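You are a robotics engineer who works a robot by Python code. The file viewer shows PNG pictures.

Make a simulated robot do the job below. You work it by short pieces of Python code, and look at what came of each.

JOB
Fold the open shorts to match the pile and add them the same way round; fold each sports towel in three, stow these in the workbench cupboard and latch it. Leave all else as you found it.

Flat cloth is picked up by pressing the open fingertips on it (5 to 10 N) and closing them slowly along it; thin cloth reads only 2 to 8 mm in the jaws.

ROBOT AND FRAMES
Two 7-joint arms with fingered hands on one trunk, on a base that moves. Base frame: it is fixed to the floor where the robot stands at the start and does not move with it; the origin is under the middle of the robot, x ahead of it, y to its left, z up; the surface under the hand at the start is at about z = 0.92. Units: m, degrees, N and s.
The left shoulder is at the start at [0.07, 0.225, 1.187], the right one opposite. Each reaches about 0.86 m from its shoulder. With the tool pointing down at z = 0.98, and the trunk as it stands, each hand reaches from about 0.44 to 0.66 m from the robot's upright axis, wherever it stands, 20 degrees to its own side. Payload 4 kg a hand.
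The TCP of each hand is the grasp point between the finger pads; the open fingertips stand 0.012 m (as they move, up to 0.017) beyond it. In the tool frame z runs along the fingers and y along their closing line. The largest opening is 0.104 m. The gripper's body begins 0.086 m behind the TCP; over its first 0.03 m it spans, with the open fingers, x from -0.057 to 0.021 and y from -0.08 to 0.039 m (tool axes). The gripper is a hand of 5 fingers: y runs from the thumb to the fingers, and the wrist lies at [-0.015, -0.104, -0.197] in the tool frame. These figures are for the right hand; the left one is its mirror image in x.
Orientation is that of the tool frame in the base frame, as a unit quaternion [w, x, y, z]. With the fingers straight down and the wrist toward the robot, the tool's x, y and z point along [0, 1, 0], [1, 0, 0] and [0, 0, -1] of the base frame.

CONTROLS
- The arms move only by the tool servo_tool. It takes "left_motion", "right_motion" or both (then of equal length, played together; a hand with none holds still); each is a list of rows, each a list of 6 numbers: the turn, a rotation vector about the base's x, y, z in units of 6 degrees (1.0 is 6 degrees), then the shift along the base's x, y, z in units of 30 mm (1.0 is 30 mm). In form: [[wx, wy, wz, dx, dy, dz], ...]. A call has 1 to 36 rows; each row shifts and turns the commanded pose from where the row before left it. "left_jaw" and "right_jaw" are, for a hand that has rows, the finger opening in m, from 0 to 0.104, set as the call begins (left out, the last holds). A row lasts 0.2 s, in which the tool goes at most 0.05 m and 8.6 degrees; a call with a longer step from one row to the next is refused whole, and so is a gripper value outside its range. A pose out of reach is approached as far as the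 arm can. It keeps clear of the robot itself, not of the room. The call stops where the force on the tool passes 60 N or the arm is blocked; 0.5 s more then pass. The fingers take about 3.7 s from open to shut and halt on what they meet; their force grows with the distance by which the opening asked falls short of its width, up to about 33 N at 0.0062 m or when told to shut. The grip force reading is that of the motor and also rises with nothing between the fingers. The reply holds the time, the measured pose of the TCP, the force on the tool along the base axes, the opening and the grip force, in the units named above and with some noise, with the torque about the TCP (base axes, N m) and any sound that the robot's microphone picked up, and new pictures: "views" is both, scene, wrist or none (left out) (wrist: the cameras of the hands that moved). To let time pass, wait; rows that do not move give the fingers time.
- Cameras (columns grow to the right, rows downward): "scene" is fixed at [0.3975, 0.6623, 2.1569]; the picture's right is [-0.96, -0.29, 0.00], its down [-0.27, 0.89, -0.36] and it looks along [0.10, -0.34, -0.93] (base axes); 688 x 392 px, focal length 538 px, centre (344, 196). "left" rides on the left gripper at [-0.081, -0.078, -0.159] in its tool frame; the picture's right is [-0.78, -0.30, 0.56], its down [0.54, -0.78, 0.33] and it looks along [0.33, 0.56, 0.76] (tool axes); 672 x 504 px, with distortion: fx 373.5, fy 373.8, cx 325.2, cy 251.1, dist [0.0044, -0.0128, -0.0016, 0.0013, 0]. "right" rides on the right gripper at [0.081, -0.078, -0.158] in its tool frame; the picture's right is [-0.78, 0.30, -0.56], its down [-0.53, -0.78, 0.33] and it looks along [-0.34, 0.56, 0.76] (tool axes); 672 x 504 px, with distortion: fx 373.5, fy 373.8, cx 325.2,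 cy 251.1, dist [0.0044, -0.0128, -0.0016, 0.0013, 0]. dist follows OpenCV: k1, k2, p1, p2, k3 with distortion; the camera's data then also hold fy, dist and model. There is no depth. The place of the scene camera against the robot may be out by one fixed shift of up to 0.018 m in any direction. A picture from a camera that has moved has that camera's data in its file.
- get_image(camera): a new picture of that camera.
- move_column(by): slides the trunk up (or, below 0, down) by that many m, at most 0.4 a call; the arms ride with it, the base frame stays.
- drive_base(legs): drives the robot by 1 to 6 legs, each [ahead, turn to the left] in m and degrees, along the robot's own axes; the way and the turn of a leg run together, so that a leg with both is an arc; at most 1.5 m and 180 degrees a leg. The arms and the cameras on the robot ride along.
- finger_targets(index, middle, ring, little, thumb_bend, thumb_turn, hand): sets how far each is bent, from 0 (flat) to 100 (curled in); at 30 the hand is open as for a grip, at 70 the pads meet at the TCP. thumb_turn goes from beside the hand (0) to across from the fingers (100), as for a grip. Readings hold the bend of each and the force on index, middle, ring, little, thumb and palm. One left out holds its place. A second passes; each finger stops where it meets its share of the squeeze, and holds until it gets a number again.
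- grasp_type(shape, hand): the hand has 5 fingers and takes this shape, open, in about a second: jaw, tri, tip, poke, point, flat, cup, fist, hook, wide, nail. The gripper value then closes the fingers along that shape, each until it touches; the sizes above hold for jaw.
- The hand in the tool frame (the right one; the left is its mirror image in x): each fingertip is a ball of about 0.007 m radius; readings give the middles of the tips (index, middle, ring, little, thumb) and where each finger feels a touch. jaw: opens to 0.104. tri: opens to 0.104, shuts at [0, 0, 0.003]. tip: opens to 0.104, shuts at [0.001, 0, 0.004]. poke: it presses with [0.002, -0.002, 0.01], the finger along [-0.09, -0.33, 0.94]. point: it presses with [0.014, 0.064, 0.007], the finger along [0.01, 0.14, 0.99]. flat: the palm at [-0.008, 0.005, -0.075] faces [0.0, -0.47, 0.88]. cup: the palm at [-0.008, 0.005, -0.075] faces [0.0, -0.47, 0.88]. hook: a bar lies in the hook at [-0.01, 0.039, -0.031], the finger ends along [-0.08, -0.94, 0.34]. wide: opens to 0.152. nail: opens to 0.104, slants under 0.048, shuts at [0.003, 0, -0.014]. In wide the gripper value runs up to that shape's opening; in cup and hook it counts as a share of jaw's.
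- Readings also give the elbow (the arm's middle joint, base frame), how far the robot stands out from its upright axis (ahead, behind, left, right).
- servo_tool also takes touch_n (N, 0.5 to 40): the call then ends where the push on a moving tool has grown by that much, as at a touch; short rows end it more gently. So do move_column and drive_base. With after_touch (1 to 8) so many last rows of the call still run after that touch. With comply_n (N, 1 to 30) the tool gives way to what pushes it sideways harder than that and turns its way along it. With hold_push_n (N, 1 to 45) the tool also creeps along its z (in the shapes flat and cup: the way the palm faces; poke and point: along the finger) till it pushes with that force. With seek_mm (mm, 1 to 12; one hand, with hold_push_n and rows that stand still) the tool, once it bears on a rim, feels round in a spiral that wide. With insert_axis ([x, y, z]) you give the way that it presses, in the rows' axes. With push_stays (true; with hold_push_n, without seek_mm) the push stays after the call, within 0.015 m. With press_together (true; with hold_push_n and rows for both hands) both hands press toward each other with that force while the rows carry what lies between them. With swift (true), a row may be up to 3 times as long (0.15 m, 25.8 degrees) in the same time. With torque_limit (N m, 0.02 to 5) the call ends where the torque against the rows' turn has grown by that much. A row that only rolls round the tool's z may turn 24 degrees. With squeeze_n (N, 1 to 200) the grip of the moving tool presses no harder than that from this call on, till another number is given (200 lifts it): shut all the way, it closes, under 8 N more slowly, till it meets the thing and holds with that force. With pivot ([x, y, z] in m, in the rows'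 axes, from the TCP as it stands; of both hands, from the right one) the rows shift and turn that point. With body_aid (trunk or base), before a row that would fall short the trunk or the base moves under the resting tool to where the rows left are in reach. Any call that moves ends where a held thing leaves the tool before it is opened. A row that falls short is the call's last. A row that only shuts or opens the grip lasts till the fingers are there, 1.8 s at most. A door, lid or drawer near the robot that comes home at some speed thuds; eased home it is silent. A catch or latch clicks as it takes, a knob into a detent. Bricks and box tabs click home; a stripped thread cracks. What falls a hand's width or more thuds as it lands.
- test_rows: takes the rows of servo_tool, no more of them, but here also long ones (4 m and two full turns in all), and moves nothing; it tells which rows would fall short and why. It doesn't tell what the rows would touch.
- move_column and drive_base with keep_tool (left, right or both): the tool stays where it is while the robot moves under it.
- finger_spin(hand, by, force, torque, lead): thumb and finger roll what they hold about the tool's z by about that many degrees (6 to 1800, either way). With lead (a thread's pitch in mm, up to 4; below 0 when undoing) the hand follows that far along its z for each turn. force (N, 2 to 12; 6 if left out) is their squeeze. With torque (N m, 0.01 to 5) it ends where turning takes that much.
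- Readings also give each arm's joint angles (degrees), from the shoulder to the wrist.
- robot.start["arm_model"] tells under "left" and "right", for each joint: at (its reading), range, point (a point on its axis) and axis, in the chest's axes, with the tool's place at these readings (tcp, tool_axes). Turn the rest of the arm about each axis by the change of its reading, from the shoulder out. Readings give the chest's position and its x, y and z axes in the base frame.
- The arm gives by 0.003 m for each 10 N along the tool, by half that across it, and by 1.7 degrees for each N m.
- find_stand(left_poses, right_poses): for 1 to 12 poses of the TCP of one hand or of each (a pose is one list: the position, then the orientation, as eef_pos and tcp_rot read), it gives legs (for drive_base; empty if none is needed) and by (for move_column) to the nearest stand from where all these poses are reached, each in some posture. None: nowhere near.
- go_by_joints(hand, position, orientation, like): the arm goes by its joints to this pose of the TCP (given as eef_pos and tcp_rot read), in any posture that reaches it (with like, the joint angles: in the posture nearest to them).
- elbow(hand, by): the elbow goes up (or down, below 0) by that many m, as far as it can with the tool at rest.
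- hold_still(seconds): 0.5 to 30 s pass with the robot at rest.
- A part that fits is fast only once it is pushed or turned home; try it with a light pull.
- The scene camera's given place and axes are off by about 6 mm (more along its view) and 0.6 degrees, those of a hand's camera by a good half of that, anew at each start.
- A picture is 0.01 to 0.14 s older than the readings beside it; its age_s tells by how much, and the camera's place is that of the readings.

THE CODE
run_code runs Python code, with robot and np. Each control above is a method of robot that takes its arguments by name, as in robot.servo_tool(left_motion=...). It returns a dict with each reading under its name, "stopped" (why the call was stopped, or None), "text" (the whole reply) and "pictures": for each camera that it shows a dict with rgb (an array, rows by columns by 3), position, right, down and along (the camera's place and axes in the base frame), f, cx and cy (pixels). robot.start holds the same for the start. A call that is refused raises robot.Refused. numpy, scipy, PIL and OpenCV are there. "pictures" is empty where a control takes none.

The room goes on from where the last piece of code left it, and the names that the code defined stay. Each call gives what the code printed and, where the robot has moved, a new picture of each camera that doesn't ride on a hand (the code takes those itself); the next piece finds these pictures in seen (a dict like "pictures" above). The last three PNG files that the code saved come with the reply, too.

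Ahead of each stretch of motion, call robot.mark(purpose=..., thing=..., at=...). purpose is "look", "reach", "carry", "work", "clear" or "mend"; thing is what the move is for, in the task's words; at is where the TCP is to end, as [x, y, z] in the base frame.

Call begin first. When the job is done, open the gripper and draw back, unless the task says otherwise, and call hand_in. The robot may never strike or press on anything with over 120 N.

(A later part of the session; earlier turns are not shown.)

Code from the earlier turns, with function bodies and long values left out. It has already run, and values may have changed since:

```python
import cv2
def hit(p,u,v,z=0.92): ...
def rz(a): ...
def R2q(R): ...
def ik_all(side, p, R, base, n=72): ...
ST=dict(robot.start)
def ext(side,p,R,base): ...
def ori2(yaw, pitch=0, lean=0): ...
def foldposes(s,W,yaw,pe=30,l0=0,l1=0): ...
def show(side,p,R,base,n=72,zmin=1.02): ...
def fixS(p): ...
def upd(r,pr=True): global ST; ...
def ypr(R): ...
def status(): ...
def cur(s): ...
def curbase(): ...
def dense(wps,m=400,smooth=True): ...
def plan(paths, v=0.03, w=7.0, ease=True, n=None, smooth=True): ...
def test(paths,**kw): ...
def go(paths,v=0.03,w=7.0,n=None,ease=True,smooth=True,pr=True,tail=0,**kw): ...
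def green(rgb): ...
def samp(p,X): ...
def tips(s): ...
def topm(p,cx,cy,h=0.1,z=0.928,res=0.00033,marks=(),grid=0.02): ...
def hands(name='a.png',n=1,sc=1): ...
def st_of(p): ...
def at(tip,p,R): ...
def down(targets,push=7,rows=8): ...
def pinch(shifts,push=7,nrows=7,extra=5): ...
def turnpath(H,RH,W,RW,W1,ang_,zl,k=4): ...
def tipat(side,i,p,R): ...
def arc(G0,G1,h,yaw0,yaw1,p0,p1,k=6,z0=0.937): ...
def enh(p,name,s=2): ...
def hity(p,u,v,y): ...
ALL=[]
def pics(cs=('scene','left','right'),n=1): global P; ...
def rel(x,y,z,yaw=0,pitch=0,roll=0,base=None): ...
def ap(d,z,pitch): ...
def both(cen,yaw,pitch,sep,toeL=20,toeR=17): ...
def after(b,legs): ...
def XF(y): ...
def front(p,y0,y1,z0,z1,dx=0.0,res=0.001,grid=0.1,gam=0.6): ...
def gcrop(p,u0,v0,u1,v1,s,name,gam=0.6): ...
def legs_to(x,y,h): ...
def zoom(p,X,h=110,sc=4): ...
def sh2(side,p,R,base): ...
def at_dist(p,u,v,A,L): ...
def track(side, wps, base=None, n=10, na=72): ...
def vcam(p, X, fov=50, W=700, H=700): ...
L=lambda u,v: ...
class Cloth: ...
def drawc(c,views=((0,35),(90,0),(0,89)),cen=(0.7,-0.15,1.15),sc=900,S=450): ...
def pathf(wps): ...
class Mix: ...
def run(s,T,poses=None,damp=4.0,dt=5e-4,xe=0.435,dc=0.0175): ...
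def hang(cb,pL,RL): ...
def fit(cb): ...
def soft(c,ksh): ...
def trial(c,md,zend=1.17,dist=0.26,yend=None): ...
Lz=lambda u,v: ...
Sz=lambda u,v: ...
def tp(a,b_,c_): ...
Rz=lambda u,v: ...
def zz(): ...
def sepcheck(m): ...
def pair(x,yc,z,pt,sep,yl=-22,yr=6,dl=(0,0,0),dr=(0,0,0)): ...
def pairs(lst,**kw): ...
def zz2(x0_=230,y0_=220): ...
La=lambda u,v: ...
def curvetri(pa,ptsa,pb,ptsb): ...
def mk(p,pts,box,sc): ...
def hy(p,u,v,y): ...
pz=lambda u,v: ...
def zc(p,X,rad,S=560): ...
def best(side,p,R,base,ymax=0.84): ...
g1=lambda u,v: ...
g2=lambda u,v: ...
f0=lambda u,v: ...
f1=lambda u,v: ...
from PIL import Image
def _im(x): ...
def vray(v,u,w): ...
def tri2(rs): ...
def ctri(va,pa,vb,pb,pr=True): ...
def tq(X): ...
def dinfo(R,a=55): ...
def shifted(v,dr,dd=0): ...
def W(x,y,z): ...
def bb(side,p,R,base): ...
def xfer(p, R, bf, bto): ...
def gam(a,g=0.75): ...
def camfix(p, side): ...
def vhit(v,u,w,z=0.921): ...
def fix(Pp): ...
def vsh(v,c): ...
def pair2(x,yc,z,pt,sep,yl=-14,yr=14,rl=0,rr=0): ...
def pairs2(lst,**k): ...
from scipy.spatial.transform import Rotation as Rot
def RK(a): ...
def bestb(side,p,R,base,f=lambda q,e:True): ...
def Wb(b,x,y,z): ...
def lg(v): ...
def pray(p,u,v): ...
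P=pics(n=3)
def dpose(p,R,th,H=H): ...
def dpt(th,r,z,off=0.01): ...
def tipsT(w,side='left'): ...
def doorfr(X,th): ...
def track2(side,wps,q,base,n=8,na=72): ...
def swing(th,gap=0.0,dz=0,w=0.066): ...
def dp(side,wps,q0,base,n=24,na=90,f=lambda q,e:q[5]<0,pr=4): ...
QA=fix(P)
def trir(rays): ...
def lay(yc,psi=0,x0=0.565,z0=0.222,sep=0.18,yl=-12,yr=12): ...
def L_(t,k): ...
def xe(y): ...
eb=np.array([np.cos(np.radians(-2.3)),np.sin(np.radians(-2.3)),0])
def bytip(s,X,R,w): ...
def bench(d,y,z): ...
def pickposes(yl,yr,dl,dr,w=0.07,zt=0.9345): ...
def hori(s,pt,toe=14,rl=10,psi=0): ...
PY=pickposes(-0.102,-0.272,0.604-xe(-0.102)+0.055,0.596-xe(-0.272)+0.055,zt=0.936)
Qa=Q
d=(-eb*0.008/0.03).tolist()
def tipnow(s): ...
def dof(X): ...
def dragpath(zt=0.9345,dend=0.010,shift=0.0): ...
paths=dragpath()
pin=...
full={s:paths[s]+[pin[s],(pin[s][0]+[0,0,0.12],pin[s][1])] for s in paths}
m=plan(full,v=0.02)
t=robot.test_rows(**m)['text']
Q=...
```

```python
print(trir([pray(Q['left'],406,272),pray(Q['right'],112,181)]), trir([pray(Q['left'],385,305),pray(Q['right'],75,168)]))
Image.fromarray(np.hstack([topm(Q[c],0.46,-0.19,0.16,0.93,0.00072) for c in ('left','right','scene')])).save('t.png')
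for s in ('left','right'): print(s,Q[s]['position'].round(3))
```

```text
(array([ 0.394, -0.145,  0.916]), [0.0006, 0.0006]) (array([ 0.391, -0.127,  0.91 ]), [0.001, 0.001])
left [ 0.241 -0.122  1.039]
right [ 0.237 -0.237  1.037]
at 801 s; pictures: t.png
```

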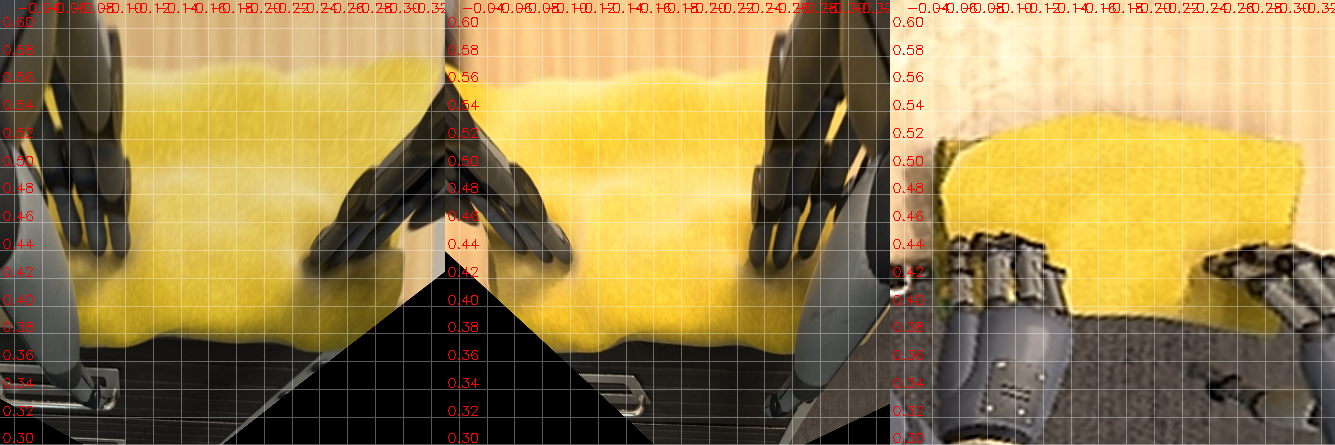

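```python
def lay(yc,x0=0.60,z0=0.222,sep=0.166,toe=14,pt=50,psi=0):
    out={'left':[],'right':[]}
    for dx,dz,dp_ in ((-0.16,0.17,5),(0.0,0.15,5),(0.07,0.10,3),(0.045,0.045,0),(0,0,0),(-0.04,0.0,0)):
        M=rz(-2.3+psi); c=np.array([x0,yc,z0])+M@[dx,0,dz]
        out['left'].append((c+M@[0,sep/2,0],hori('left',pt+dp_,toe,0,psi))); out['right'].append((c-M@[0,sep/2,0],hori('right',pt+dp_,toe,0,psi)))
    return out
for bs in ((0.0,0.32,5,0.62),(0.0,0.32,12,0.62),(0.0,0.32,5,0.52),(0.0,0.36,5,0.58)):
    print(bs); W_=lay(0.47)
    for sd in ('left','right'):
        for k in (0,2,4): show(sd,*W_[sd][k],bs,zmin=0.36)
```

```text
(0.0, 0.32, 5, 0.62)
left [0.443 0.559 0.392] ext 0.286 m 10 [ -23.   44.   -6.  134.  154.   13. -118.] elb [-0.04  0.77  0.39]
left [0.443 0.559 0.392] ext 0.286 m 10 [-23.  35.  -1. 134.  14. -12.  18.] elb [-0.06  0.73  0.36]
left [0.673 0.55  0.322] ext 0.498 m 53 [ 41.  43. -63.  85. 111.  20. -53.] elb [0.2  0.78 0.43]
left [0.673 0.55  0.322] ext 0.498 m 59 [ 30.  37. -45.  85. -64. -11. 111.] elb [0.18 0.75 0.39]
left [0.603 0.553 0.222] ext 0.501 m 59 [ 17.  37. -44.  85.  79.  16. -38.] elb [0.13 0.75 0.37]
left [0.603 0.553 0.222] ext 0.501 m 32 [ 24.  41. -56.  85. -91. -22. 140.] elb [0.15 0.77 0.39]
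right [0.437 0.393 0.392] ext 0.334 m 20 [  40.   18.  -93.  124.  127.   95. -101.] elb [0.3  0.04 0.38]
right [0.437 0.393 0.392] ext 0.334 m 20 [ 40.  18. -93. 124. -53. -95.  79.] elb [0.3  0.04 0.38]
right [0.667 0.384 0.322] ext 0.502 m 34 [ 37.  14. -63.  84. 130.  50. -92.] elb [0.3  0.06 0.37]
right [0.667 0.384 0.322] ext 0.502 m 41 [ 57.  18. -92.  84. -38. -65. 106.] elb [0.36 0.04 0.44]
right [0.597 0.387 0.222] ext 0.512 m 37 [ 38.  16. -85.  81. 127.  63. -74.] elb [0.3  0.05 0.37]
right [0.597 0.387 0.222] ext 0.512 m 39 [ 42.  16. -89.  81. -50. -66. 108.] elb [0.31 0.05 0.38]
(0.0, 0.32, 12, 0.62)
left [0.443 0.559 0.392] ext 0.304 m 13 [  -5.   50.  -26.  131.  145.   18. -105.] elb [-0.03  0.8   0.4 ]
left [0.443 0.559 0.392] ext 0.304 m 13 [-10.  42. -17. 131.  -8. -14.  43.] elb [-0.05  0.76  0.37]
left [0.673 0.55  0.322] ext 0.521 m 57 [ 48.  34. -71.  78. 107.  19. -48.] elb [0.2  0.76 0.44]
left [0.673 0.55  0.322] ext 0.521 m 52 [ 39.  30. -54.  78. -73. -10. 120.] elb [0.18 0.74 0.4 ]
left [0.603 0.553 0.222] ext 0.520 m 60 [ 44.  37. -84.  79.  97.  31. -36.] elb [0.17 0.77 0.42]
left [0.603 0.553 0.222] ext 0.520 m 29 [ 36.  36. -71.  79. -90. -24. 143.] elb [0.15 0.76 0.4 ]
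right [0.437 0.393 0.392] ext 0.316 m 16 [  35.   23.  -88.  128.  123.   97. -103.] elb [0.31 0.04 0.37]
right [0.437 0.393 0.392] ext 0.316 m 16 [ 35.  23. -88. 128. -57. -97.  77.] elb [0.31 0.04 0.37]
right [0.667 0.384 0.322] ext 0.477 m 33 [ 35.  23. -62.  91. 131.  56. -90.] elb [0.32 0.04 0.37]
right [0.667 0.384 0.322] ext 0.477 m 49 [ 46.  26. -78.  91. -43. -63.  99.] elb [0.36 0.03 0.41]
right [0.597 0.387 0.222] ext 0.492 m 38 [ 34.  23. -80.  87. 126.  66. -75.] elb [0.31 0.04 0.36]
right [0.597 0.387 0.222] ext 0.492 m 46 [ 34.  23. -80.  87. -54. -66. 105.] elb [0.31 0.04 0.36]
(0.0, 0.32, 5, 0.52)
left [0.443 0.559 0.392] none ext 0.227
left [0.673 0.55  0.322] ext 0.453 m 29 [  87.   49. -115.   97.  135.   38.  -44.] elb [0.26 0.81 0.5 ]
left [0.673 0.55  0.322] ext 0.453 m 47 [ 48.  48. -61.  97. -29. -21.  92.] elb [0.21 0.8  0.37]
left [0.603 0.553 0.222] ext 0.436 m 41 [ 55.  55. -91. 101. 123.  36. -53.] elb [0.2  0.82 0.4 ]
left [0.603 0.553 0.222] ext 0.436 m 43 [ 42.  54. -74. 101. -56. -30. 119.] elb [0.17 0.82 0.37]
right [0.437 0.393 0.392] ext 0.286 m 4 [ 128.  -19. -133.  134. -145.  111.  -19.] elb [0.33 0.24 0.7 ]
right [0.437 0.393 0.392] ext 0.286 m 4 [ 128.  -19. -133.  134.   35. -111.  161.] elb [0.33 0.24 0.7 ]
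right [0.667 0.384 0.322] ext 0.457 m 12 [ 60.  21. -81.  96. 152.  66. -91.] elb [0.37 0.03 0.36]
right [0.667 0.384 0.322] ext 0.457 m 45 [ 67.  22. -90.  96. -24. -69.  97.] elb [0.39 0.02 0.4 ]
right [0.597 0.387 0.222] ext 0.450 m 14 [  62.   20. -103.   98.  150.   79.  -73.] elb [0.38 0.03 0.37]
right [0.597 0.387 0.222] ext 0.450 m 36 [  62.   20. -103.   98.  -30.  -79.  107.] elb [0.38 0.03 0.37]
(0.0, 0.36, 5, 0.58)
left [0.443 0.559 0.392] ext 0.249 m 2 [ -11.   52.  -20.  142.  150.   30. -111.] elb [0.01 0.84 0.37]
left [0.443 0.559 0.392] ext 0.249 m 2 [-11.  52. -20. 142. -30. -30.  69.] elb [0.01 0.84 0.37]
left [0.673 0.55  0.322] ext 0.473 m 34 [ 62.  44. -90.  92. 130.  35. -57.] elb [0.25 0.82 0.46]
left [0.673 0.55  0.322] ext 0.473 m 52 [ 36.  37. -51.  92. -38. -19.  88.] elb [0.2  0.79 0.37]
left [0.603 0.553 0.222] ext 0.468 m 51 [ 29.  42. -62.  93. 113.  27. -62.] elb [0.16 0.81 0.36]
left [0.603 0.553 0.222] ext 0.468 m 51 [ 29.  42. -62.  93. -67. -27. 118.] elb [0.16 0.81 0.36]
right [0.437 0.393 0.392] ext 0.284 m 9 [  55.   23. -100.  135.  137.  105.  -97.] elb [0.35 0.05 0.4 ]
right [0.437 0.393 0.392] ext 0.284 m 9 [  55.   23. -100.  135.  -43. -105.   83.] elb [0.35 0.05 0.4 ]
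right [0.667 0.384 0.322] ext 0.465 m 23 [ 46.  25. -72.  94. 141.  57. -90.] elb [0.33 0.04 0.37]
right [0.667 0.384 0.322] ext 0.465 m 49 [ 58.  26. -87.  94. -35. -63. 101.] elb [0.36 0.04 0.42]
right [0.597 0.387 0.222] ext 0.469 m 30 [ 45.  25. -90.  93. 134.  68. -75.] elb [0.32 0.04 0.36]
right [0.597 0.387 0.222] ext 0.469 m 47 [ 45.  25. -90.  93. -46. -68. 105.] elb [0.32 0.04 0.36]
at 801 s; pictures: none, as the robot has not moved
```

```python
def rows_from(s,poses):
    ps=[cur(s)]+poses; out=[]
    for (p,R),(p2,R2) in zip(ps,ps[1:]):
        out.append(np.r_[np.degrees(Rot.from_matrix(R2@R.T).as_rotvec())/6,(p2-p)/0.03].round(5).tolist())
    return out
def pinchrows(s,ypin,pt1=56,dpin=-0.012,zpin=0.930,z0=0.9355):
    X=tipnow(s); d0=dof(X); y0=X[1]+0.04*d0; Rf=hori(s,pt1,14,0); Pf=bench(dpin,ypin,zpin); ps=[]
    # fingertip when the turn ends
    Xe=Pf+Rf@tipsT(0.042,s)[1]; Xe[2]=0.945
    for i,u in enumerate((0.22,0.47,0.7,0.88,1.0)):
        w=0.07-0.0056*(i+1); R=hori(s,26+(pt1-26)*u,14,8*(1-u)); v=((i+1)/5)**1.5
        Xi=X+(Xe-X)*np.array([v**1.5,v,v]); ps.append(bytip(s,Xi,R,w))
    p5=ps[-1][0]
    for i in range(1,6): ps.append((p5+(Pf-p5)*i/5,Rf))
    ws=[max(0.008,0.07-0.0056*(i+1)) for i in range(10)]
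    info=[((p+R@tipsT(w,s)[4]),(p+R@tipsT(w,s)[1])) for (p,R),w in zip(ps,ws)]
    print(s,[(round(dof(a),3),round(a[2],3),round(dof(c),3),round(c[2],3)) for a,c in info])
    return rows_from(s,ps)+[[0]*6]*2
m={'left_motion':pinchrows('left',-0.103),'right_motion':pinchrows('right',-0.267)}
t=robot.test_rows(**m)['text']; print(t[:100])
```

```text
left [(np.float64(-0.06), np.float64(0.896), np.float64(0.009), np.float64(0.936)), (np.float64(-0.05), np.float64(0.892), np.float64(0.009), np.float64(0.938)), (np.float64(-0.04), np.float64(0.891), np.float64(0.009), np.float64(0.94)), (np.float64(-0.032), np.float64(0.894), np.float64(0.009), np.float64(0.942)), (np.float64(-0.025), np.float64(0.898), np.float64(0.009), np.float64(0.945)), (np.float64(-0.024), np.float64(0.902), np.float64(0.008), np.float64(0.944)), (np.float64(-0.022), np.float64(0.905), np.float64(0.006), np.float64(0.943)), (np.float64(-0.021), np.float64(0.909), np.float64(0.005), np.float64(0.942)), (np.float64(-0.019), np.float64(0.912), np.float64(0.003), np.float64(0.94)), (np.float64(-0.018), np.float64(0.916), np.float64(0.001), np.float64(0.939))]
right [(np.float64(-0.059), np.float64(0.895), np.float64(0.01), np.float64(0.936)), (np.float64(-0.049), np.float64(0.892), np.float64(0.01), np.float64(0.937)), (np.float64(-0.039), np.float64(0.891), np.float64(0.01), np.float64(0.94)), (np.float64(-0.031), np.float64(0.893), np.float64(0.01), np.float64(0.942)), (np.float64(-0.025), np.float64(0.898), np.float64(0.009), np.float64(0.945)), (np.float64(-0.024), np.float64(0.902), np.float64(0.008), np.float64(0.944)), (np.float64(-0.022), np.float64(0.905), np.float64(0.006), np.float64(0.943)), (np.float64(-0.021), np.float64(0.909), np.float64(0.005), np.float64(0.942)), (np.float64(-0.019), np.float64(0.912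), np.float64(0.003), np.float64(0.94)), (np.float64(-0.018), np.float64(0.916), np.float64(0.001), np.float64(0.939))]
every row is in reach
left fingertips at the last pose, as now bent (base frame): [[0.441, -0.116, 0
at 801 s; pictures: scene
```

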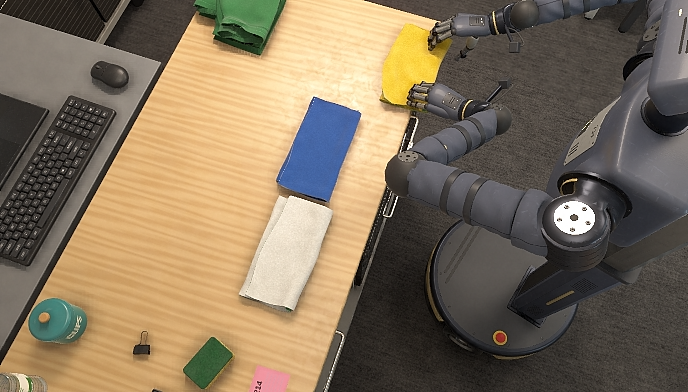

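```python
robot.mark(purpose='reach',thing='yellow sports towel',at=bench(-0.012,-0.103,0.93).round(3).tolist())
r=upd(robot.servo_tool(**{k:v[:5] for k,v in m.items()},left_jaw=0.042,right_jaw=0.042))
if not r['stopped']:
    r=upd(robot.servo_tool(**{k:v[5:] for k,v in m.items()},left_jaw=0.0,right_jaw=0.0))
print(tips('left'),tips('right'))
hands('a.png',2); Q=fix(P)
```

```text
t 802.6 stopped: None base [-0.0311, 0.1086, -17.3] chest z 1.2886
  left [0.4146, -0.1031, 0.9224] z=[ 0.79 -0.23 -0.57] y=[ 0.54 -0.16  0.82] F [-2.3, 0.5, -0.9] open 0.0254 gf 4.2 ff [0.1, 0.1, 0.1, 0.1, 0.0, 0.0] q [55, 1, -120, 89, -34, -107, 115] elb [0.348, 0.211, 1.089]
  right [0.4093, -0.266, 0.921] z=[ 0.81  0.17 -0.56] y=[0.55 0.11 0.83] F [1.5, -2.0, 2.6] open 0.0304 gf 3.4 ff [0.1, 0.1, 0.0, 0.1, 0.0, 0.1] q [-7, 39, -18, 96, -2, 19, 36] elb [-0.104, -0.318, 1.028]
t 804.9 stopped: None base [-0.0311, 0.1086, -17.3] chest z 1.2889
  left [0.4158, -0.1022, 0.9292] z=[ 0.79 -0.23 -0.56] y=[ 0.54 -0.16  0.83] F [-0.7, 0.9, -0.4] open 0.0079 gf 33.7 ff [0.1, 0.1, 0.0, 0.0, 0.0, 0.0] q [49, 4, -112, 90, -42, -103, 109] elb [0.336, 0.233, 1.068]
  right [0.4098, -0.2662, 0.9284] z=[ 0.81  0.17 -0.56] y=[0.55 0.11 0.83] F [2.9, 0.9, 3.6] open 0.0086 gf 32.9 ff [0.1, 0.0, 0.1, 0.1, 0.1, 0.0] q [-7, 40, -17, 97, -1, 18, 37] elb [-0.105, -0.321, 1.031]
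[[ 0.4254 -0.1131  0.9381]
 [ 0.4291 -0.0946  0.9371]
 [ 0.4293 -0.0767  0.9376]
 [ 0.4235 -0.0612  0.9443]
 [ 0.4128 -0.1046  0.9255]] [[ 0.4156 -0.2487  0.9358]
 [ 0.4226 -0.2747  0.9375]
 [ 0.4216 -0.2926  0.9355]
 [ 0.4143 -0.3097  0.9425]
 [ 0.4064 -0.2626  0.9241]]
at 805 s; pictures: scene, a.png
```

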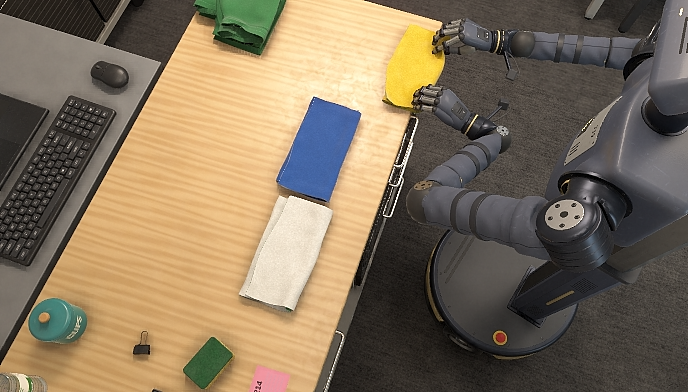

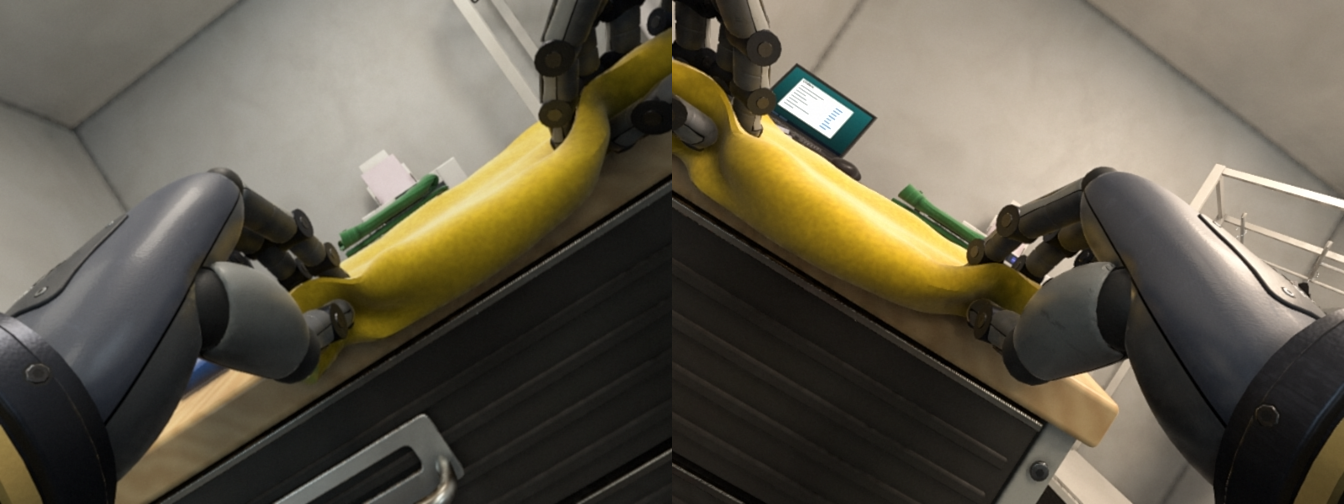

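```python
bS=(-0.135,0.25,10,0.57)
def twoh(c,sep,pt,psi=0,toe=14):
    M=rz(-2.3+psi); c=np.array(c,float)
    return {'left':(c+M@[0,sep/2,0],hori('left',pt,toe,0,psi)),'right':(c-M@[0,sep/2,0],hori('right',pt,toe,0,psi))}
def tonow(o,bf,bto):
    return {s:(lambda x:(x[0]+[0,0,bto[3]-bf[3]],x[1]))(xfer(*o[s],bf,bto)) for s in o}
def seq(lst): return {s:[o[s] for o in lst] for s in ('left','right')}
b=curbase(); sep=np.linalg.norm(cur('left')[0]-cur('right')[0]); c0=(cur('left')[0]+cur('right')[0])/2; print(sep,c0)
carryS=twoh((0.355,0.46,0.39),sep,56)
cn=tonow(carryS,bS,b); print({s:cn[s][0].round(3) for s in cn})
cc=(cn['left'][0]+cn['right'][0])/2; dpsi=b[2]-bS[2]
lift=[twoh(c0+[0.012,0.0,0.06],sep,56),twoh(c0*0.8+cc*0.2+[0.012,0,0.105],sep,56,dpsi*0.2),twoh(c0*0.4+cc*0.6+[0,0,0.06],sep,56,dpsi*0.6),cn]
layS=[twoh((0.52,0.47,0.37),sep,56),twoh((0.645,0.47,0.325),sep,54),twoh((0.62,0.47,0.265),sep,52),twoh((0.58,0.47,0.222),sep,50)]
m=plan(seq(lift),v=0.025,w=6); print(len(m['left_motion']),robot.test_rows(**m)['text'][:200]); sepcheck(m)
allp=seq(lift+[tonow(o,bS,b) for o in layS])
m=plan(allp,v=0.035,w=6); print(len(m['left_motion']),robot.test_rows(**m)['text'][:300])
for s in allp: dp(s,[cur(s)]+allp[s],ST[s+'_joint angles'],b,f=lambda q,e:True,pr=3)
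for o in layS: print([round(ext(s,*o[s],bS),3) for s in o])
```

```text
0.1641116692986821 [ 0.4128 -0.1842  0.9288]
{'left': array([0.541, 0.142, 1.109]), 'right': array([ 4.600e-01, -1.000e-03,  1.109e+00])}
18 every row is in reach
left fingertips at the last pose, as now bent (base frame): [[0.545, 0.128, 1.115], [0.557, 0.142, 1.115], [0.565, 0.158, 1.114], [0.567, 0.175, 1.121], [0.538, 0.141, 1.102]]
ri
[0.164 0.164 0.164 0.164 0.164 0.164 0.164 0.164 0.164 0.164 0.164 0.164
 0.164 0.164 0.164 0.164 0.164 0.164]
26 every row is in reach
left fingertips at the last pose, as now bent (base frame): [[0.75, 0.033, 0.946], [0.762, 0.048, 0.946], [0.771, 0.063, 0.945], [0.773, 0.08, 0.953], [0.742, 0.048, 0.935]]
right fingertips at the last pose, as now bent (base frame): [[0.679, -0.082, 0.945], [0.673, -0.109, 0.
    ([0.43, -0.1, 0.99], 23, [38, 9, -91, 99, -55, -92, 90], [0.31, 0.27, 1.03])
    ([0.45, -0.05, 1.07], 25, [45, 22, -87, 119, -46, -89, 83], [0.35, 0.34, 1.07])
    ([0.49, 0.05, 1.1], 12, [47, 51, -82, 132, -41, -64, 93], [0.33, 0.49, 1.14])
    ([0.54, 0.14, 1.11], 18, [41, 74, -68, 126, -56, -30, 123], [0.27, 0.58, 1.21])
    ([0.69, 0.08, 1.09], 50, [47, 49, -59, 91, -59, -11, 122], [0.34, 0.48, 1.14])
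    ([0.8, 0.02, 1.04], 37, [48, 14, -23, 47, -64, 20, 90], [0.37, 0.3, 1.09])
    ([0.78, 0.03, 0.98], 36, [42, 13, -18, 47, -62, 22, 83], [0.34, 0.3, 1.06])
    ([0.75, 0.05, 0.94], 38, [34, 15, -17, 54, -65, 21, 85], [0.31, 0.32, 1.03])
    ([0.42, -0.27, 0.99], 38, [-6, 41, -12, 106, -28, 10, 65], [-0.1, -0.33, 1.04])
    ([0.43, -0.22, 1.07], 20, [2, 48, -24, 124, -28, -17, 71], [-0.08, -0.36, 1.06])
    ([0.44, -0.11, 1.1], 13, [10, 27, -41, 131, -38, -48, 56], [-0.01, -0.28, 1.0])
    ([0.46, -0.0, 1.11], 25, [14, 2, -57, 119, -60, -67, 53], [0.06, -0.15, 0.97])
    ([0.61, -0.07, 1.09], 27, [34, 4, -50, 93, -49, -54, 67], [0.15, -0.19, 1.02])
    ([0.72, -0.12, 1.04], 25, [50, 2, -55, 58, -50, -41, 90], [0.22, -0.2, 1.09])
    ([0.7, -0.11, 0.98], 24, [45, 1, -56, 56, -56, -41, 96], [0.2, -0.19, 1.06])
    ([0.66, -0.1, 0.94], 25, [39, 2, -58, 60, -59, -44, 96], [0.18, -0.19, 1.04])
[np.float64(0.478), np.float64(0.472)]
[np.float64(0.604), np.float64(0.58)]
[np.float64(0.603), np.float64(0.583)]
[np.float64(0.587), np.float64(0.573)]
at 805 s; pictures: scene
```

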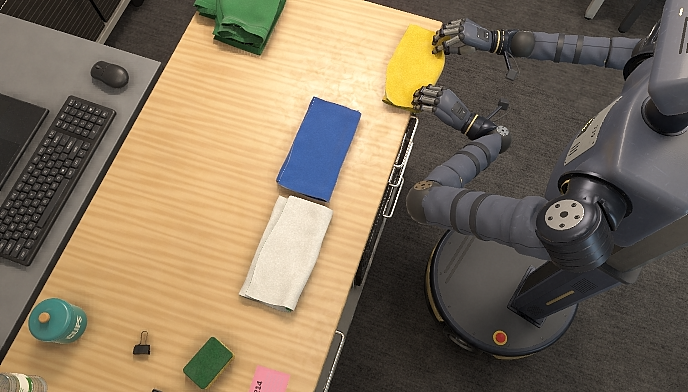

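```python
robot.mark(purpose='carry',thing='yellow sports towel',at=[0.58,0.55,0.222])
r=go(seq(lift),v=0.025,w=6)
hands('a.png',2); Q=fix(P)
cc=(cur('left')[0]+cur('right')[0])/2
Image.fromarray(zc(Q['scene'],cc,0.2,700)['rgb']).save('z.png')
```

```text
t 809.0 stopped: None base [-0.0311, 0.1086, -17.3] chest z 1.2876
  left [0.5419, 0.1421, 1.1059] z=[ 0.6  -0.56 -0.57] y=[ 0.41 -0.39  0.82] F [-1.0, -2.3, -3.6] open 0.004 gf 32.5 ff [0.0, 0.0, 0.0, 0.0, 0.0, 0.0] q [64, 75, -94, 125, -58, -35, 129] elb [0.282, 0.575, 1.24]
  right [0.4598, -0.0007, 1.1071] z=[ 0.79 -0.22 -0.56] y=[ 0.54 -0.15  0.83] F [1.8, 0.8, 1.1] open 0.0043 gf 33.0 ff [0.0, 0.0, 0.0, 0.0, 0.1, 0.1] q [8, -3, -52, 119, -63, -60, 48] elb [0.035, -0.115, 0.964]
at 809 s; pictures: scene, a.png, z.png
```

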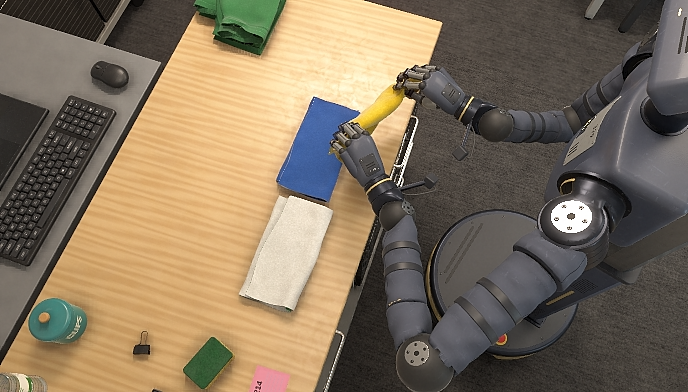

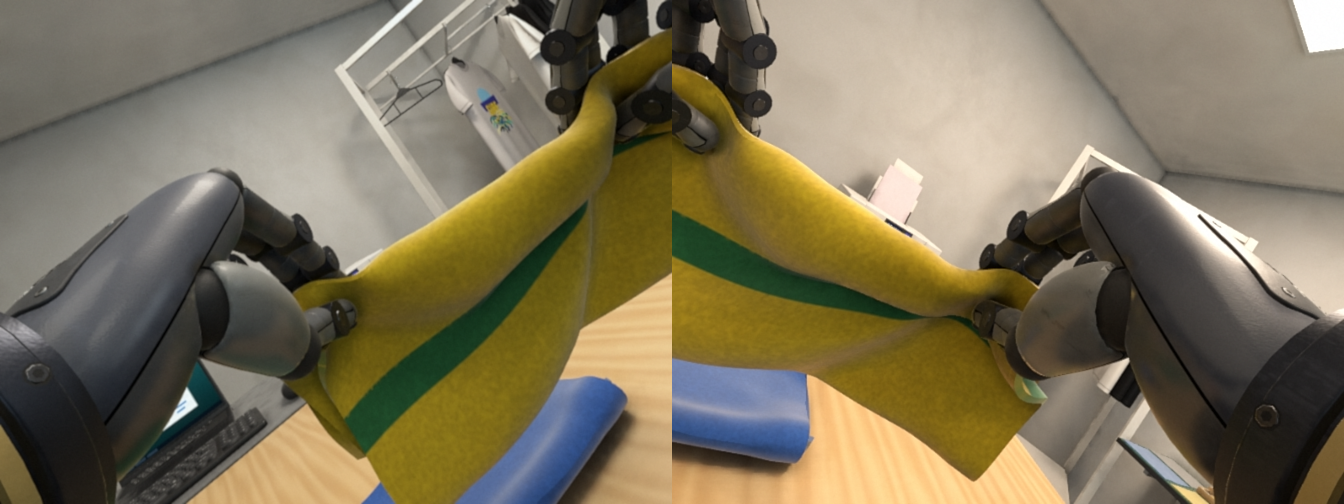

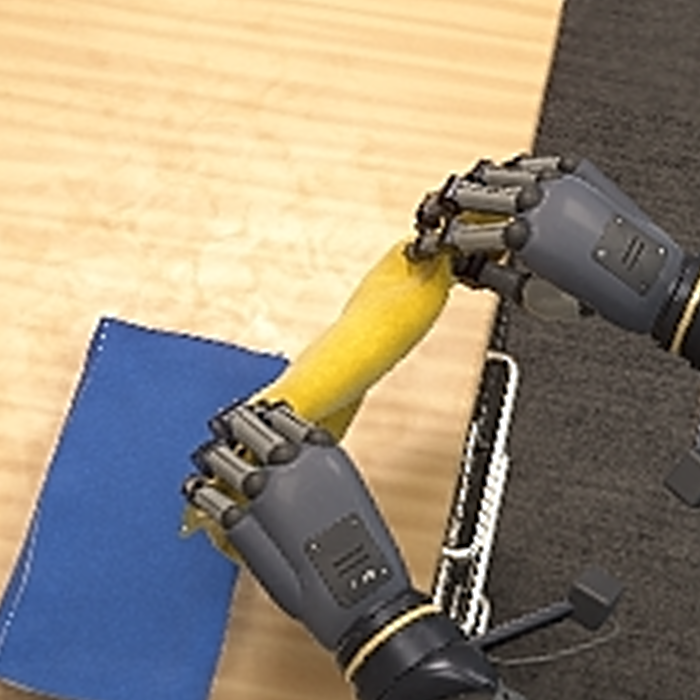

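```python
pl,Rl=cur('left'); pr_,Rr=cur('right'); u_=(pl-pr_)/np.linalg.norm(pl-pr_); n_=np.cross(u_,[0,0,1])
def onplane(p,u,v,off):
    o,d=pray(p,u,v); X=o+d*((cc+n_*off-o)@n_)/(d@n_); return np.array([(X-cc)@u_,X[2]-cc[2]]).round(3)
for off in (0.0,0.02,0.035): print(off,onplane(Q['right'],304,480,off),onplane(Q['right'],373,402,off),onplane(Q['right'],135,372,off),onplane(Q['right'],0,358,off),onplane(Q['left'],578,330,off),onplane(Q['left'],475,500,off),onplane(Q['left'],360,458,off))
print(trir([pray(Q['left'],578,330),pray(Q['right'],135,372)]),cc)
Image.fromarray(np.hstack([gam(zc(Q[c],cc+[0,0,-0.05],0.17,672)['rgb'],0.8) for c in ('left','right')])).save('z.png')
```

```text
0.0 [-0.126 -0.078] [-0.134 -0.025] [-0.023 -0.077] [ 0.034 -0.105] [-0.011 -0.073] [ 0.078 -0.12 ] [ 0.115 -0.072]
0.02 [-0.134 -0.089] [-0.143 -0.03 ] [-0.02  -0.087] [ 0.043 -0.118] [-0.017 -0.083] [ 0.081 -0.134] [ 0.122 -0.081]
0.035 [-0.14  -0.097] [-0.149 -0.033] [-0.018 -0.094] [ 0.049 -0.128] [-0.022 -0.091] [ 0.083 -0.145] [ 0.127 -0.089]
(array([0.513, 0.04 , 1.019]), [0.0016, 0.0016]) [0.50085 0.0707  1.1065 ]
at 809 s; pictures: z.png
```

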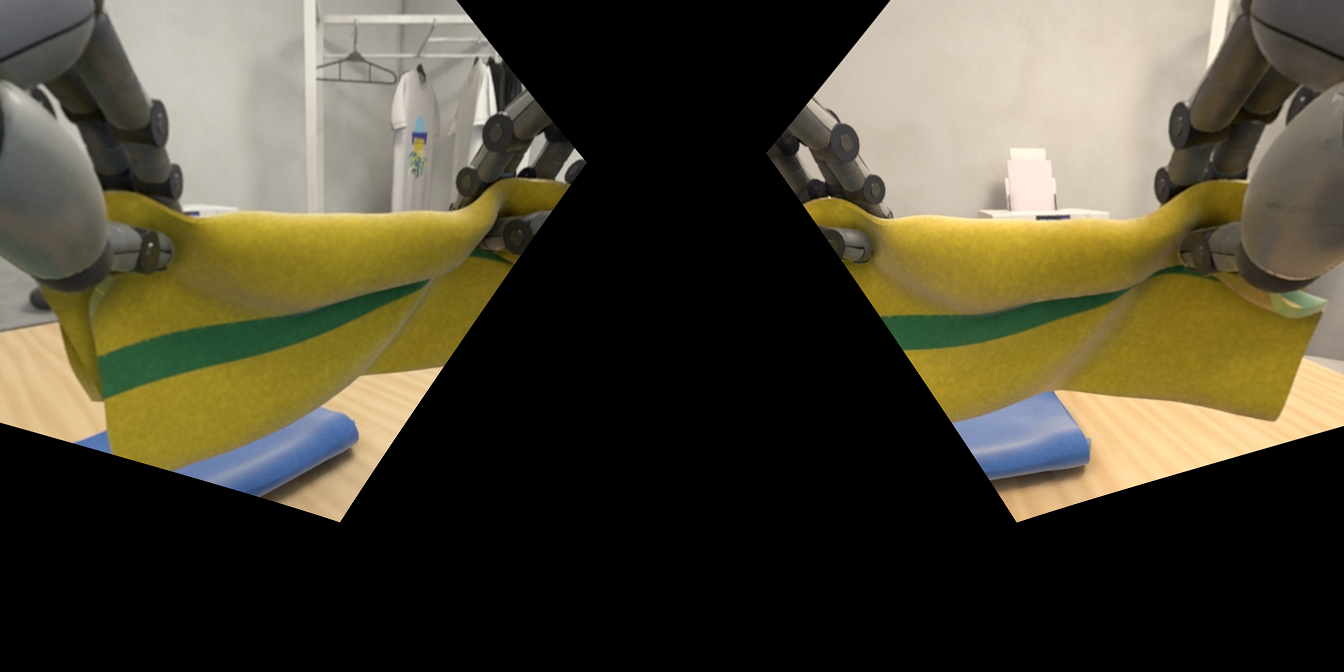

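```python
def ysc(p):
    a=p['rgb'].astype(int); return ((a[...,0]>140)&(a[...,1]>120)&(a[...,2]<60)).sum()
sc=[(i,c,int(ysc(p))) for i,(c,p) in enumerate(ALL)]
ids=[i for i,c,n in sc if n>22000 and i<175]; print(ids)
sel=ids[::max(1,len(ids)//16)][:16]
ims=[cv2.putText(cv2.resize(ALL[i][1]['rgb'],(336,252)),str(i),(5,20),0,0.7,(255,0,0),2) for i in sel]
while len(ims)%4: ims.append(ims[0]*0)
Image.fromarray(np.vstack([np.hstack(ims[k:k+4]) for k in range(0,len(ims),4)])).save('z.png')
```

```text
[13, 21, 39, 48, 51, 52, 55, 57, 58, 59, 60, 61, 62, 63, 64, 65, 66, 67, 68, 69, 70, 71, 72, 73, 77, 79]
at 809 s; pictures: z.png
```

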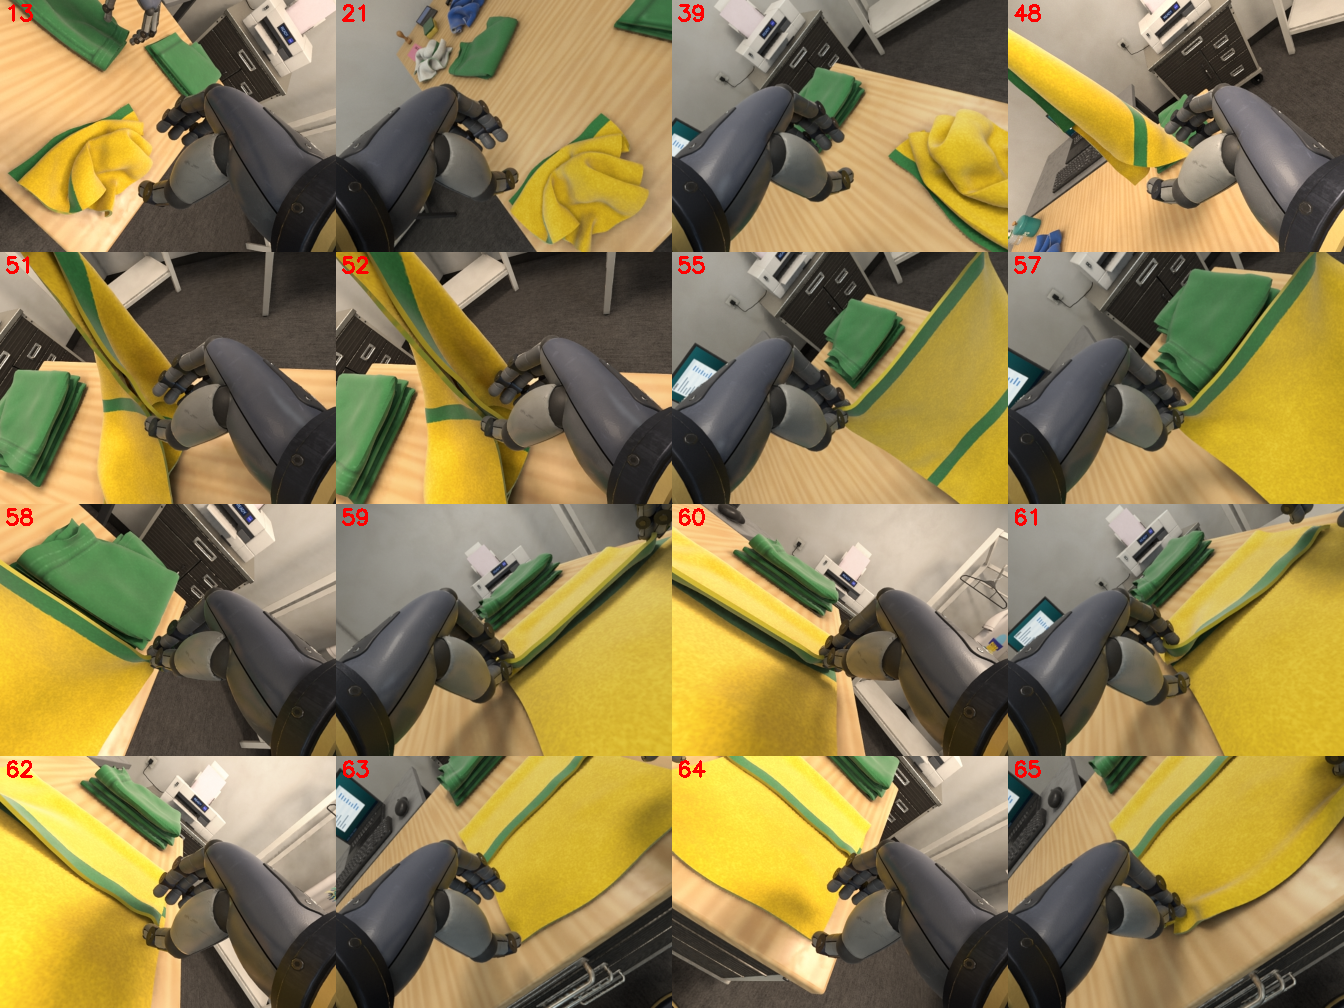

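```python
b=curbase(); dx,dy=bS[0]-b[0],bS[1]-b[1]; hd=np.degrees(np.arctan2(-dy,-dx)); L2=np.hypot(dx,dy)
legs=[[0,hd-b[2]],[-L2,0],[0,bS[2]-hd]]; print(legs)
r=upd(robot.drive_base(legs=legs)); print(r['text'][:80], ST['stands out'])
hands('a.png',2); Q=fix(P)
cc=(cur('left')[0]+cur('right')[0])/2
Image.fromarray(zc(Q['scene'],cc,0.2,700)['rgb']).save('z.png')
```

```text
[[0, np.float64(-36.391743664227505)], [np.float64(-0.1754684302089695), 0], [0, np.float64(63.69174366422751)]]
t 815.5 stopped: None base [-0.1419, 0.2513, 8.1] chest z 1.2876
  left [0.3633, 0.5277, 1.1064] z=[ 0.79 -0.25 -0.56] y=[ 0.53 -0.18  0.83] F [-2.3, -0.7, -2.3] open 0.0 gf 33.0 ff [0.0, 0.0, 0.0, 0.0, 0.1, 0.1] q [64, 75, -94, 126, -58, -35, 129] elb [-0.057, 0.807, 1.24]
  right [0.3509, 0.3641, 1.1071] z=[ 0.81  0.14 -0.56] y=[0.56 0.1  0.83] F [1.0, 0.5, 0.0] open 0.0033 gf 32.7 ff [0.0, 0.0, 0.0, 0.0, 0.0, 0.0] q [8, -3, -52, 119, -63, -60, 48] elb [0.016, 0.079, 0.964]
time: 815.5
left_eef_pos: [0.3633, 0.5277, 1.1064]
left_tcp_rot: [0.377, 0.716,  [0.57, 0.27, 0.61, 0.31]
at 816 s; pictures: scene, a.png, z.png
```

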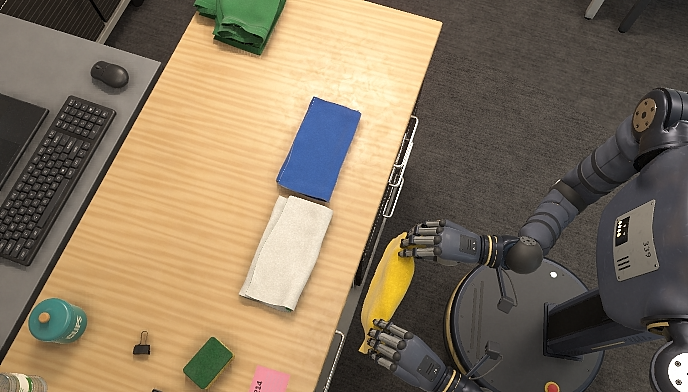

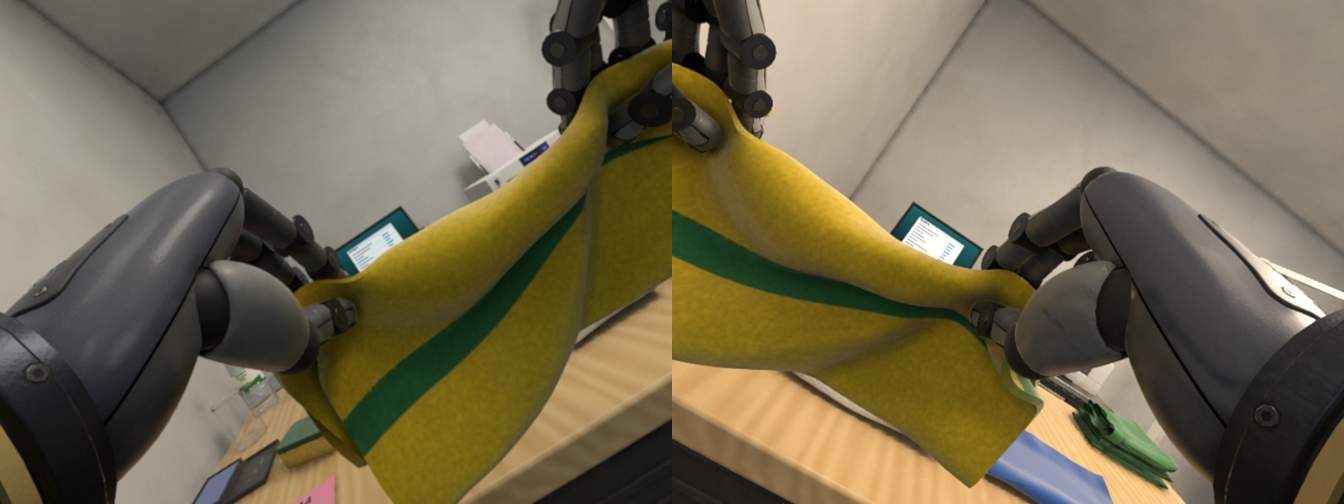

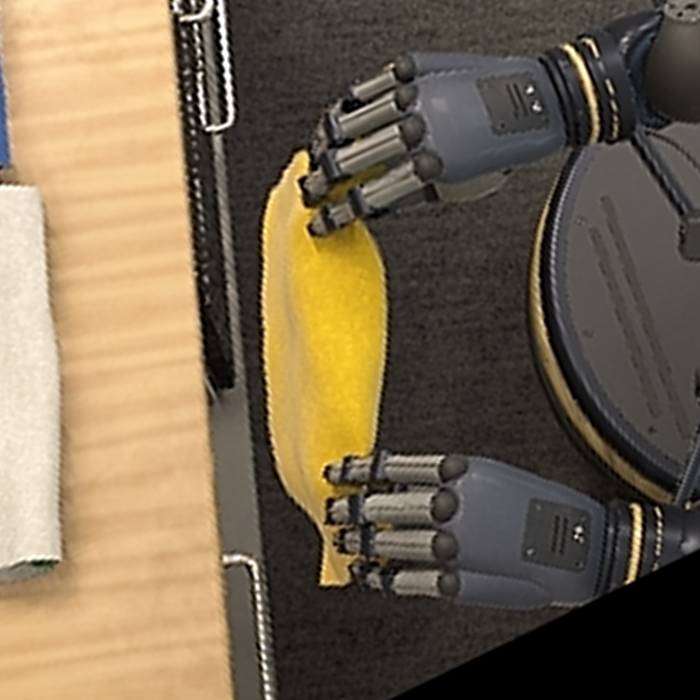

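```python
b=curbase()
for s in ('left','right'):
    q0=np.array(ST[s+'_joint angles']); r=[x for x in ik_all(s,*cur(s),b,36) if x[1][5]<0]
    r.sort(key=lambda x:x[2][2])
    for x in r: print(s,round(x[0]),x[1].round().astype(int),(x[2]-[0,0,b[3]]).round(3))
p=QA['scene']; o,d=pray(p,505,279)
for z in (0.2,0.25,0.3,0.35): print(z,hit(p,505,279,z).round(3),hit(p,427,279,z).round(3),hit(p,580,290,z).round(3))
print(trir([pray(QA['left'],625,62),pray(QA['scene'],466,321)]))
```

```text
left 19 [  2   0  18 125  60 -54 -44] [-0.073  0.493 -0.329]
left 19 [  0   8  13 125  60 -46 -38] [-0.092  0.536 -0.326]
left 15 [  5  -8  24 125  59 -62 -50] [-0.05   0.451 -0.324]
left 19 [ -2  16   9 125  59 -38 -31] [-0.108  0.58  -0.316]
left 7 [  9 -16  30 125  57 -70 -55] [-0.024  0.412 -0.313]
left 19 [ -3  25   4 125  56 -31 -23] [-0.118  0.624 -0.299]
left 19 [ -3  34  -1 125  49 -23 -11] [-0.124  0.665 -0.276]
left 19 [ -2  42  -6 125  35 -17   9] [-0.125  0.703 -0.247]
left 19 [  0  51 -13 125   8 -14  41] [-0.121  0.736 -0.213]
left 19 [  4  59 -22 125 -24 -15  78] [-0.112  0.764 -0.175]
left 19 [ 13  67 -35 125 -44 -20 103] [-0.098  0.786 -0.135]
left 19 [ 31  73 -56 125 -53 -27 118] [-0.08   0.8   -0.093]
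left 19 [ 61  75 -90 125 -58 -35 128] [-0.059  0.807 -0.051]
left 19 [  91   72 -124  125  -60  -42  136] [-0.034  0.807 -0.01 ]
left 1 [ 108   66 -146  125  -60  -50  142] [-0.007  0.798  0.029]
left 3 [-63 121  21 125 -59 -58 148] [0.022 0.783 0.064]
left 7 [-59 130  13 125 -58 -66 153] [0.051 0.76  0.094]
left 9 [-57 138   6 125 -55 -74 159] [0.08  0.731 0.119]
left 0 [-56 147   1 125 -52 -81 164] [0.108 0.697 0.138]
right 20 [  8  -3 -51 119 -62 -59  48] [ 0.012  0.081 -0.324]
right 14 [  2  -9 -46 119 -64 -51  43] [-0.027  0.106 -0.323]
right 25 [ 15   2 -57 119 -60 -67  53] [ 0.052  0.059 -0.317]
right 8 [ -4 -15 -42 119 -66 -43  38] [-0.063  0.134 -0.316]
right 25 [ 22   6 -63 119 -57 -74  58] [ 0.092  0.041 -0.303]
right 2 [-10 -21 -38 119 -66 -35  32] [-0.096  0.163 -0.301]
right 25 [ 30   9 -69 119 -53 -82  63] [ 0.131  0.028 -0.282]
right 25 [ 38  12 -76 119 -49 -88  68] [ 0.168  0.019 -0.255]
right 20 [ 46  13 -83 119 -44 -95  74] [ 0.202  0.016 -0.224]
right 14 [  55   14  -91  119  -39 -101   81] [ 0.23   0.018 -0.188]
right 9 [  63   13  -98  119  -32 -106   88] [ 0.254  0.025 -0.149]
right 5 [  72   11 -106  119  -25 -110   97] [ 0.272  0.037 -0.108]
right 2 [  80    9 -112  119  -17 -113  105] [ 0.283  0.053 -0.066]
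right 2 [ 107  -10 -135  119   18 -113  144] [0.258 0.154 0.082]
right 5 [ 113  -16 -139  119   26 -110  153] [0.235 0.184 0.109]
right 0 [ 119  -23 -142  119   33 -106  161] [0.207 0.214 0.131]
0.2 [-0.05   0.091  0.2  ] [0.224 0.175 0.2  ] [-0.32   0.052  0.2  ]
0.25 [-0.039  0.106  0.25 ] [0.228 0.187 0.25 ] [-0.302  0.068  0.25 ]
0.3 [-0.028  0.121  0.3  ] [0.233 0.2   0.3  ] [-0.284  0.084  0.3  ]
0.35 [-0.017  0.136  0.35 ] [0.237 0.213 0.35 ] [-0.265  0.1    0.35 ]
(array([0.082, 0.317, 0.324]), [0.0115, 0.0115])
at 816 s; pictures: none, as the robot has not moved
```

```python
upd(robot.elbow(hand='left',by=-0.21),False)
upd(robot.elbow(hand='right',by=0.075))
if ST['left_elbow'][1]<0.73:
    upd(robot.move_column(by=-0.4))
hands('a.png',2); Q=fix(P)
```

```text
t 820.1 stopped: None base [-0.1419, 0.2513, 8.1] chest z 1.288
  left [0.3637, 0.5275, 1.1064] z=[ 0.79 -0.25 -0.56] y=[ 0.53 -0.18  0.83] F [-0.9, -0.8, -1.7] open 0.0 gf 32.9 ff [0.0, 0.0, 0.0, 0.1, 0.0, 0.1] q [0, 51, -13, 125, 7, -14, 42] elb [-0.121, 0.736, 1.075]
  right [0.3509, 0.3639, 1.1069] z=[ 0.82  0.14 -0.56] y=[0.55 0.1  0.83] F [2.4, 0.9, -1.2] open 0.0033 gf 32.8 ff [0.0, 0.0, 0.0, 0.0, 0.0, 0.0] q [38, 12, -76, 119, -50, -89, 69] elb [0.171, 0.019, 1.033]
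at 820 s; pictures: scene, a.png
```

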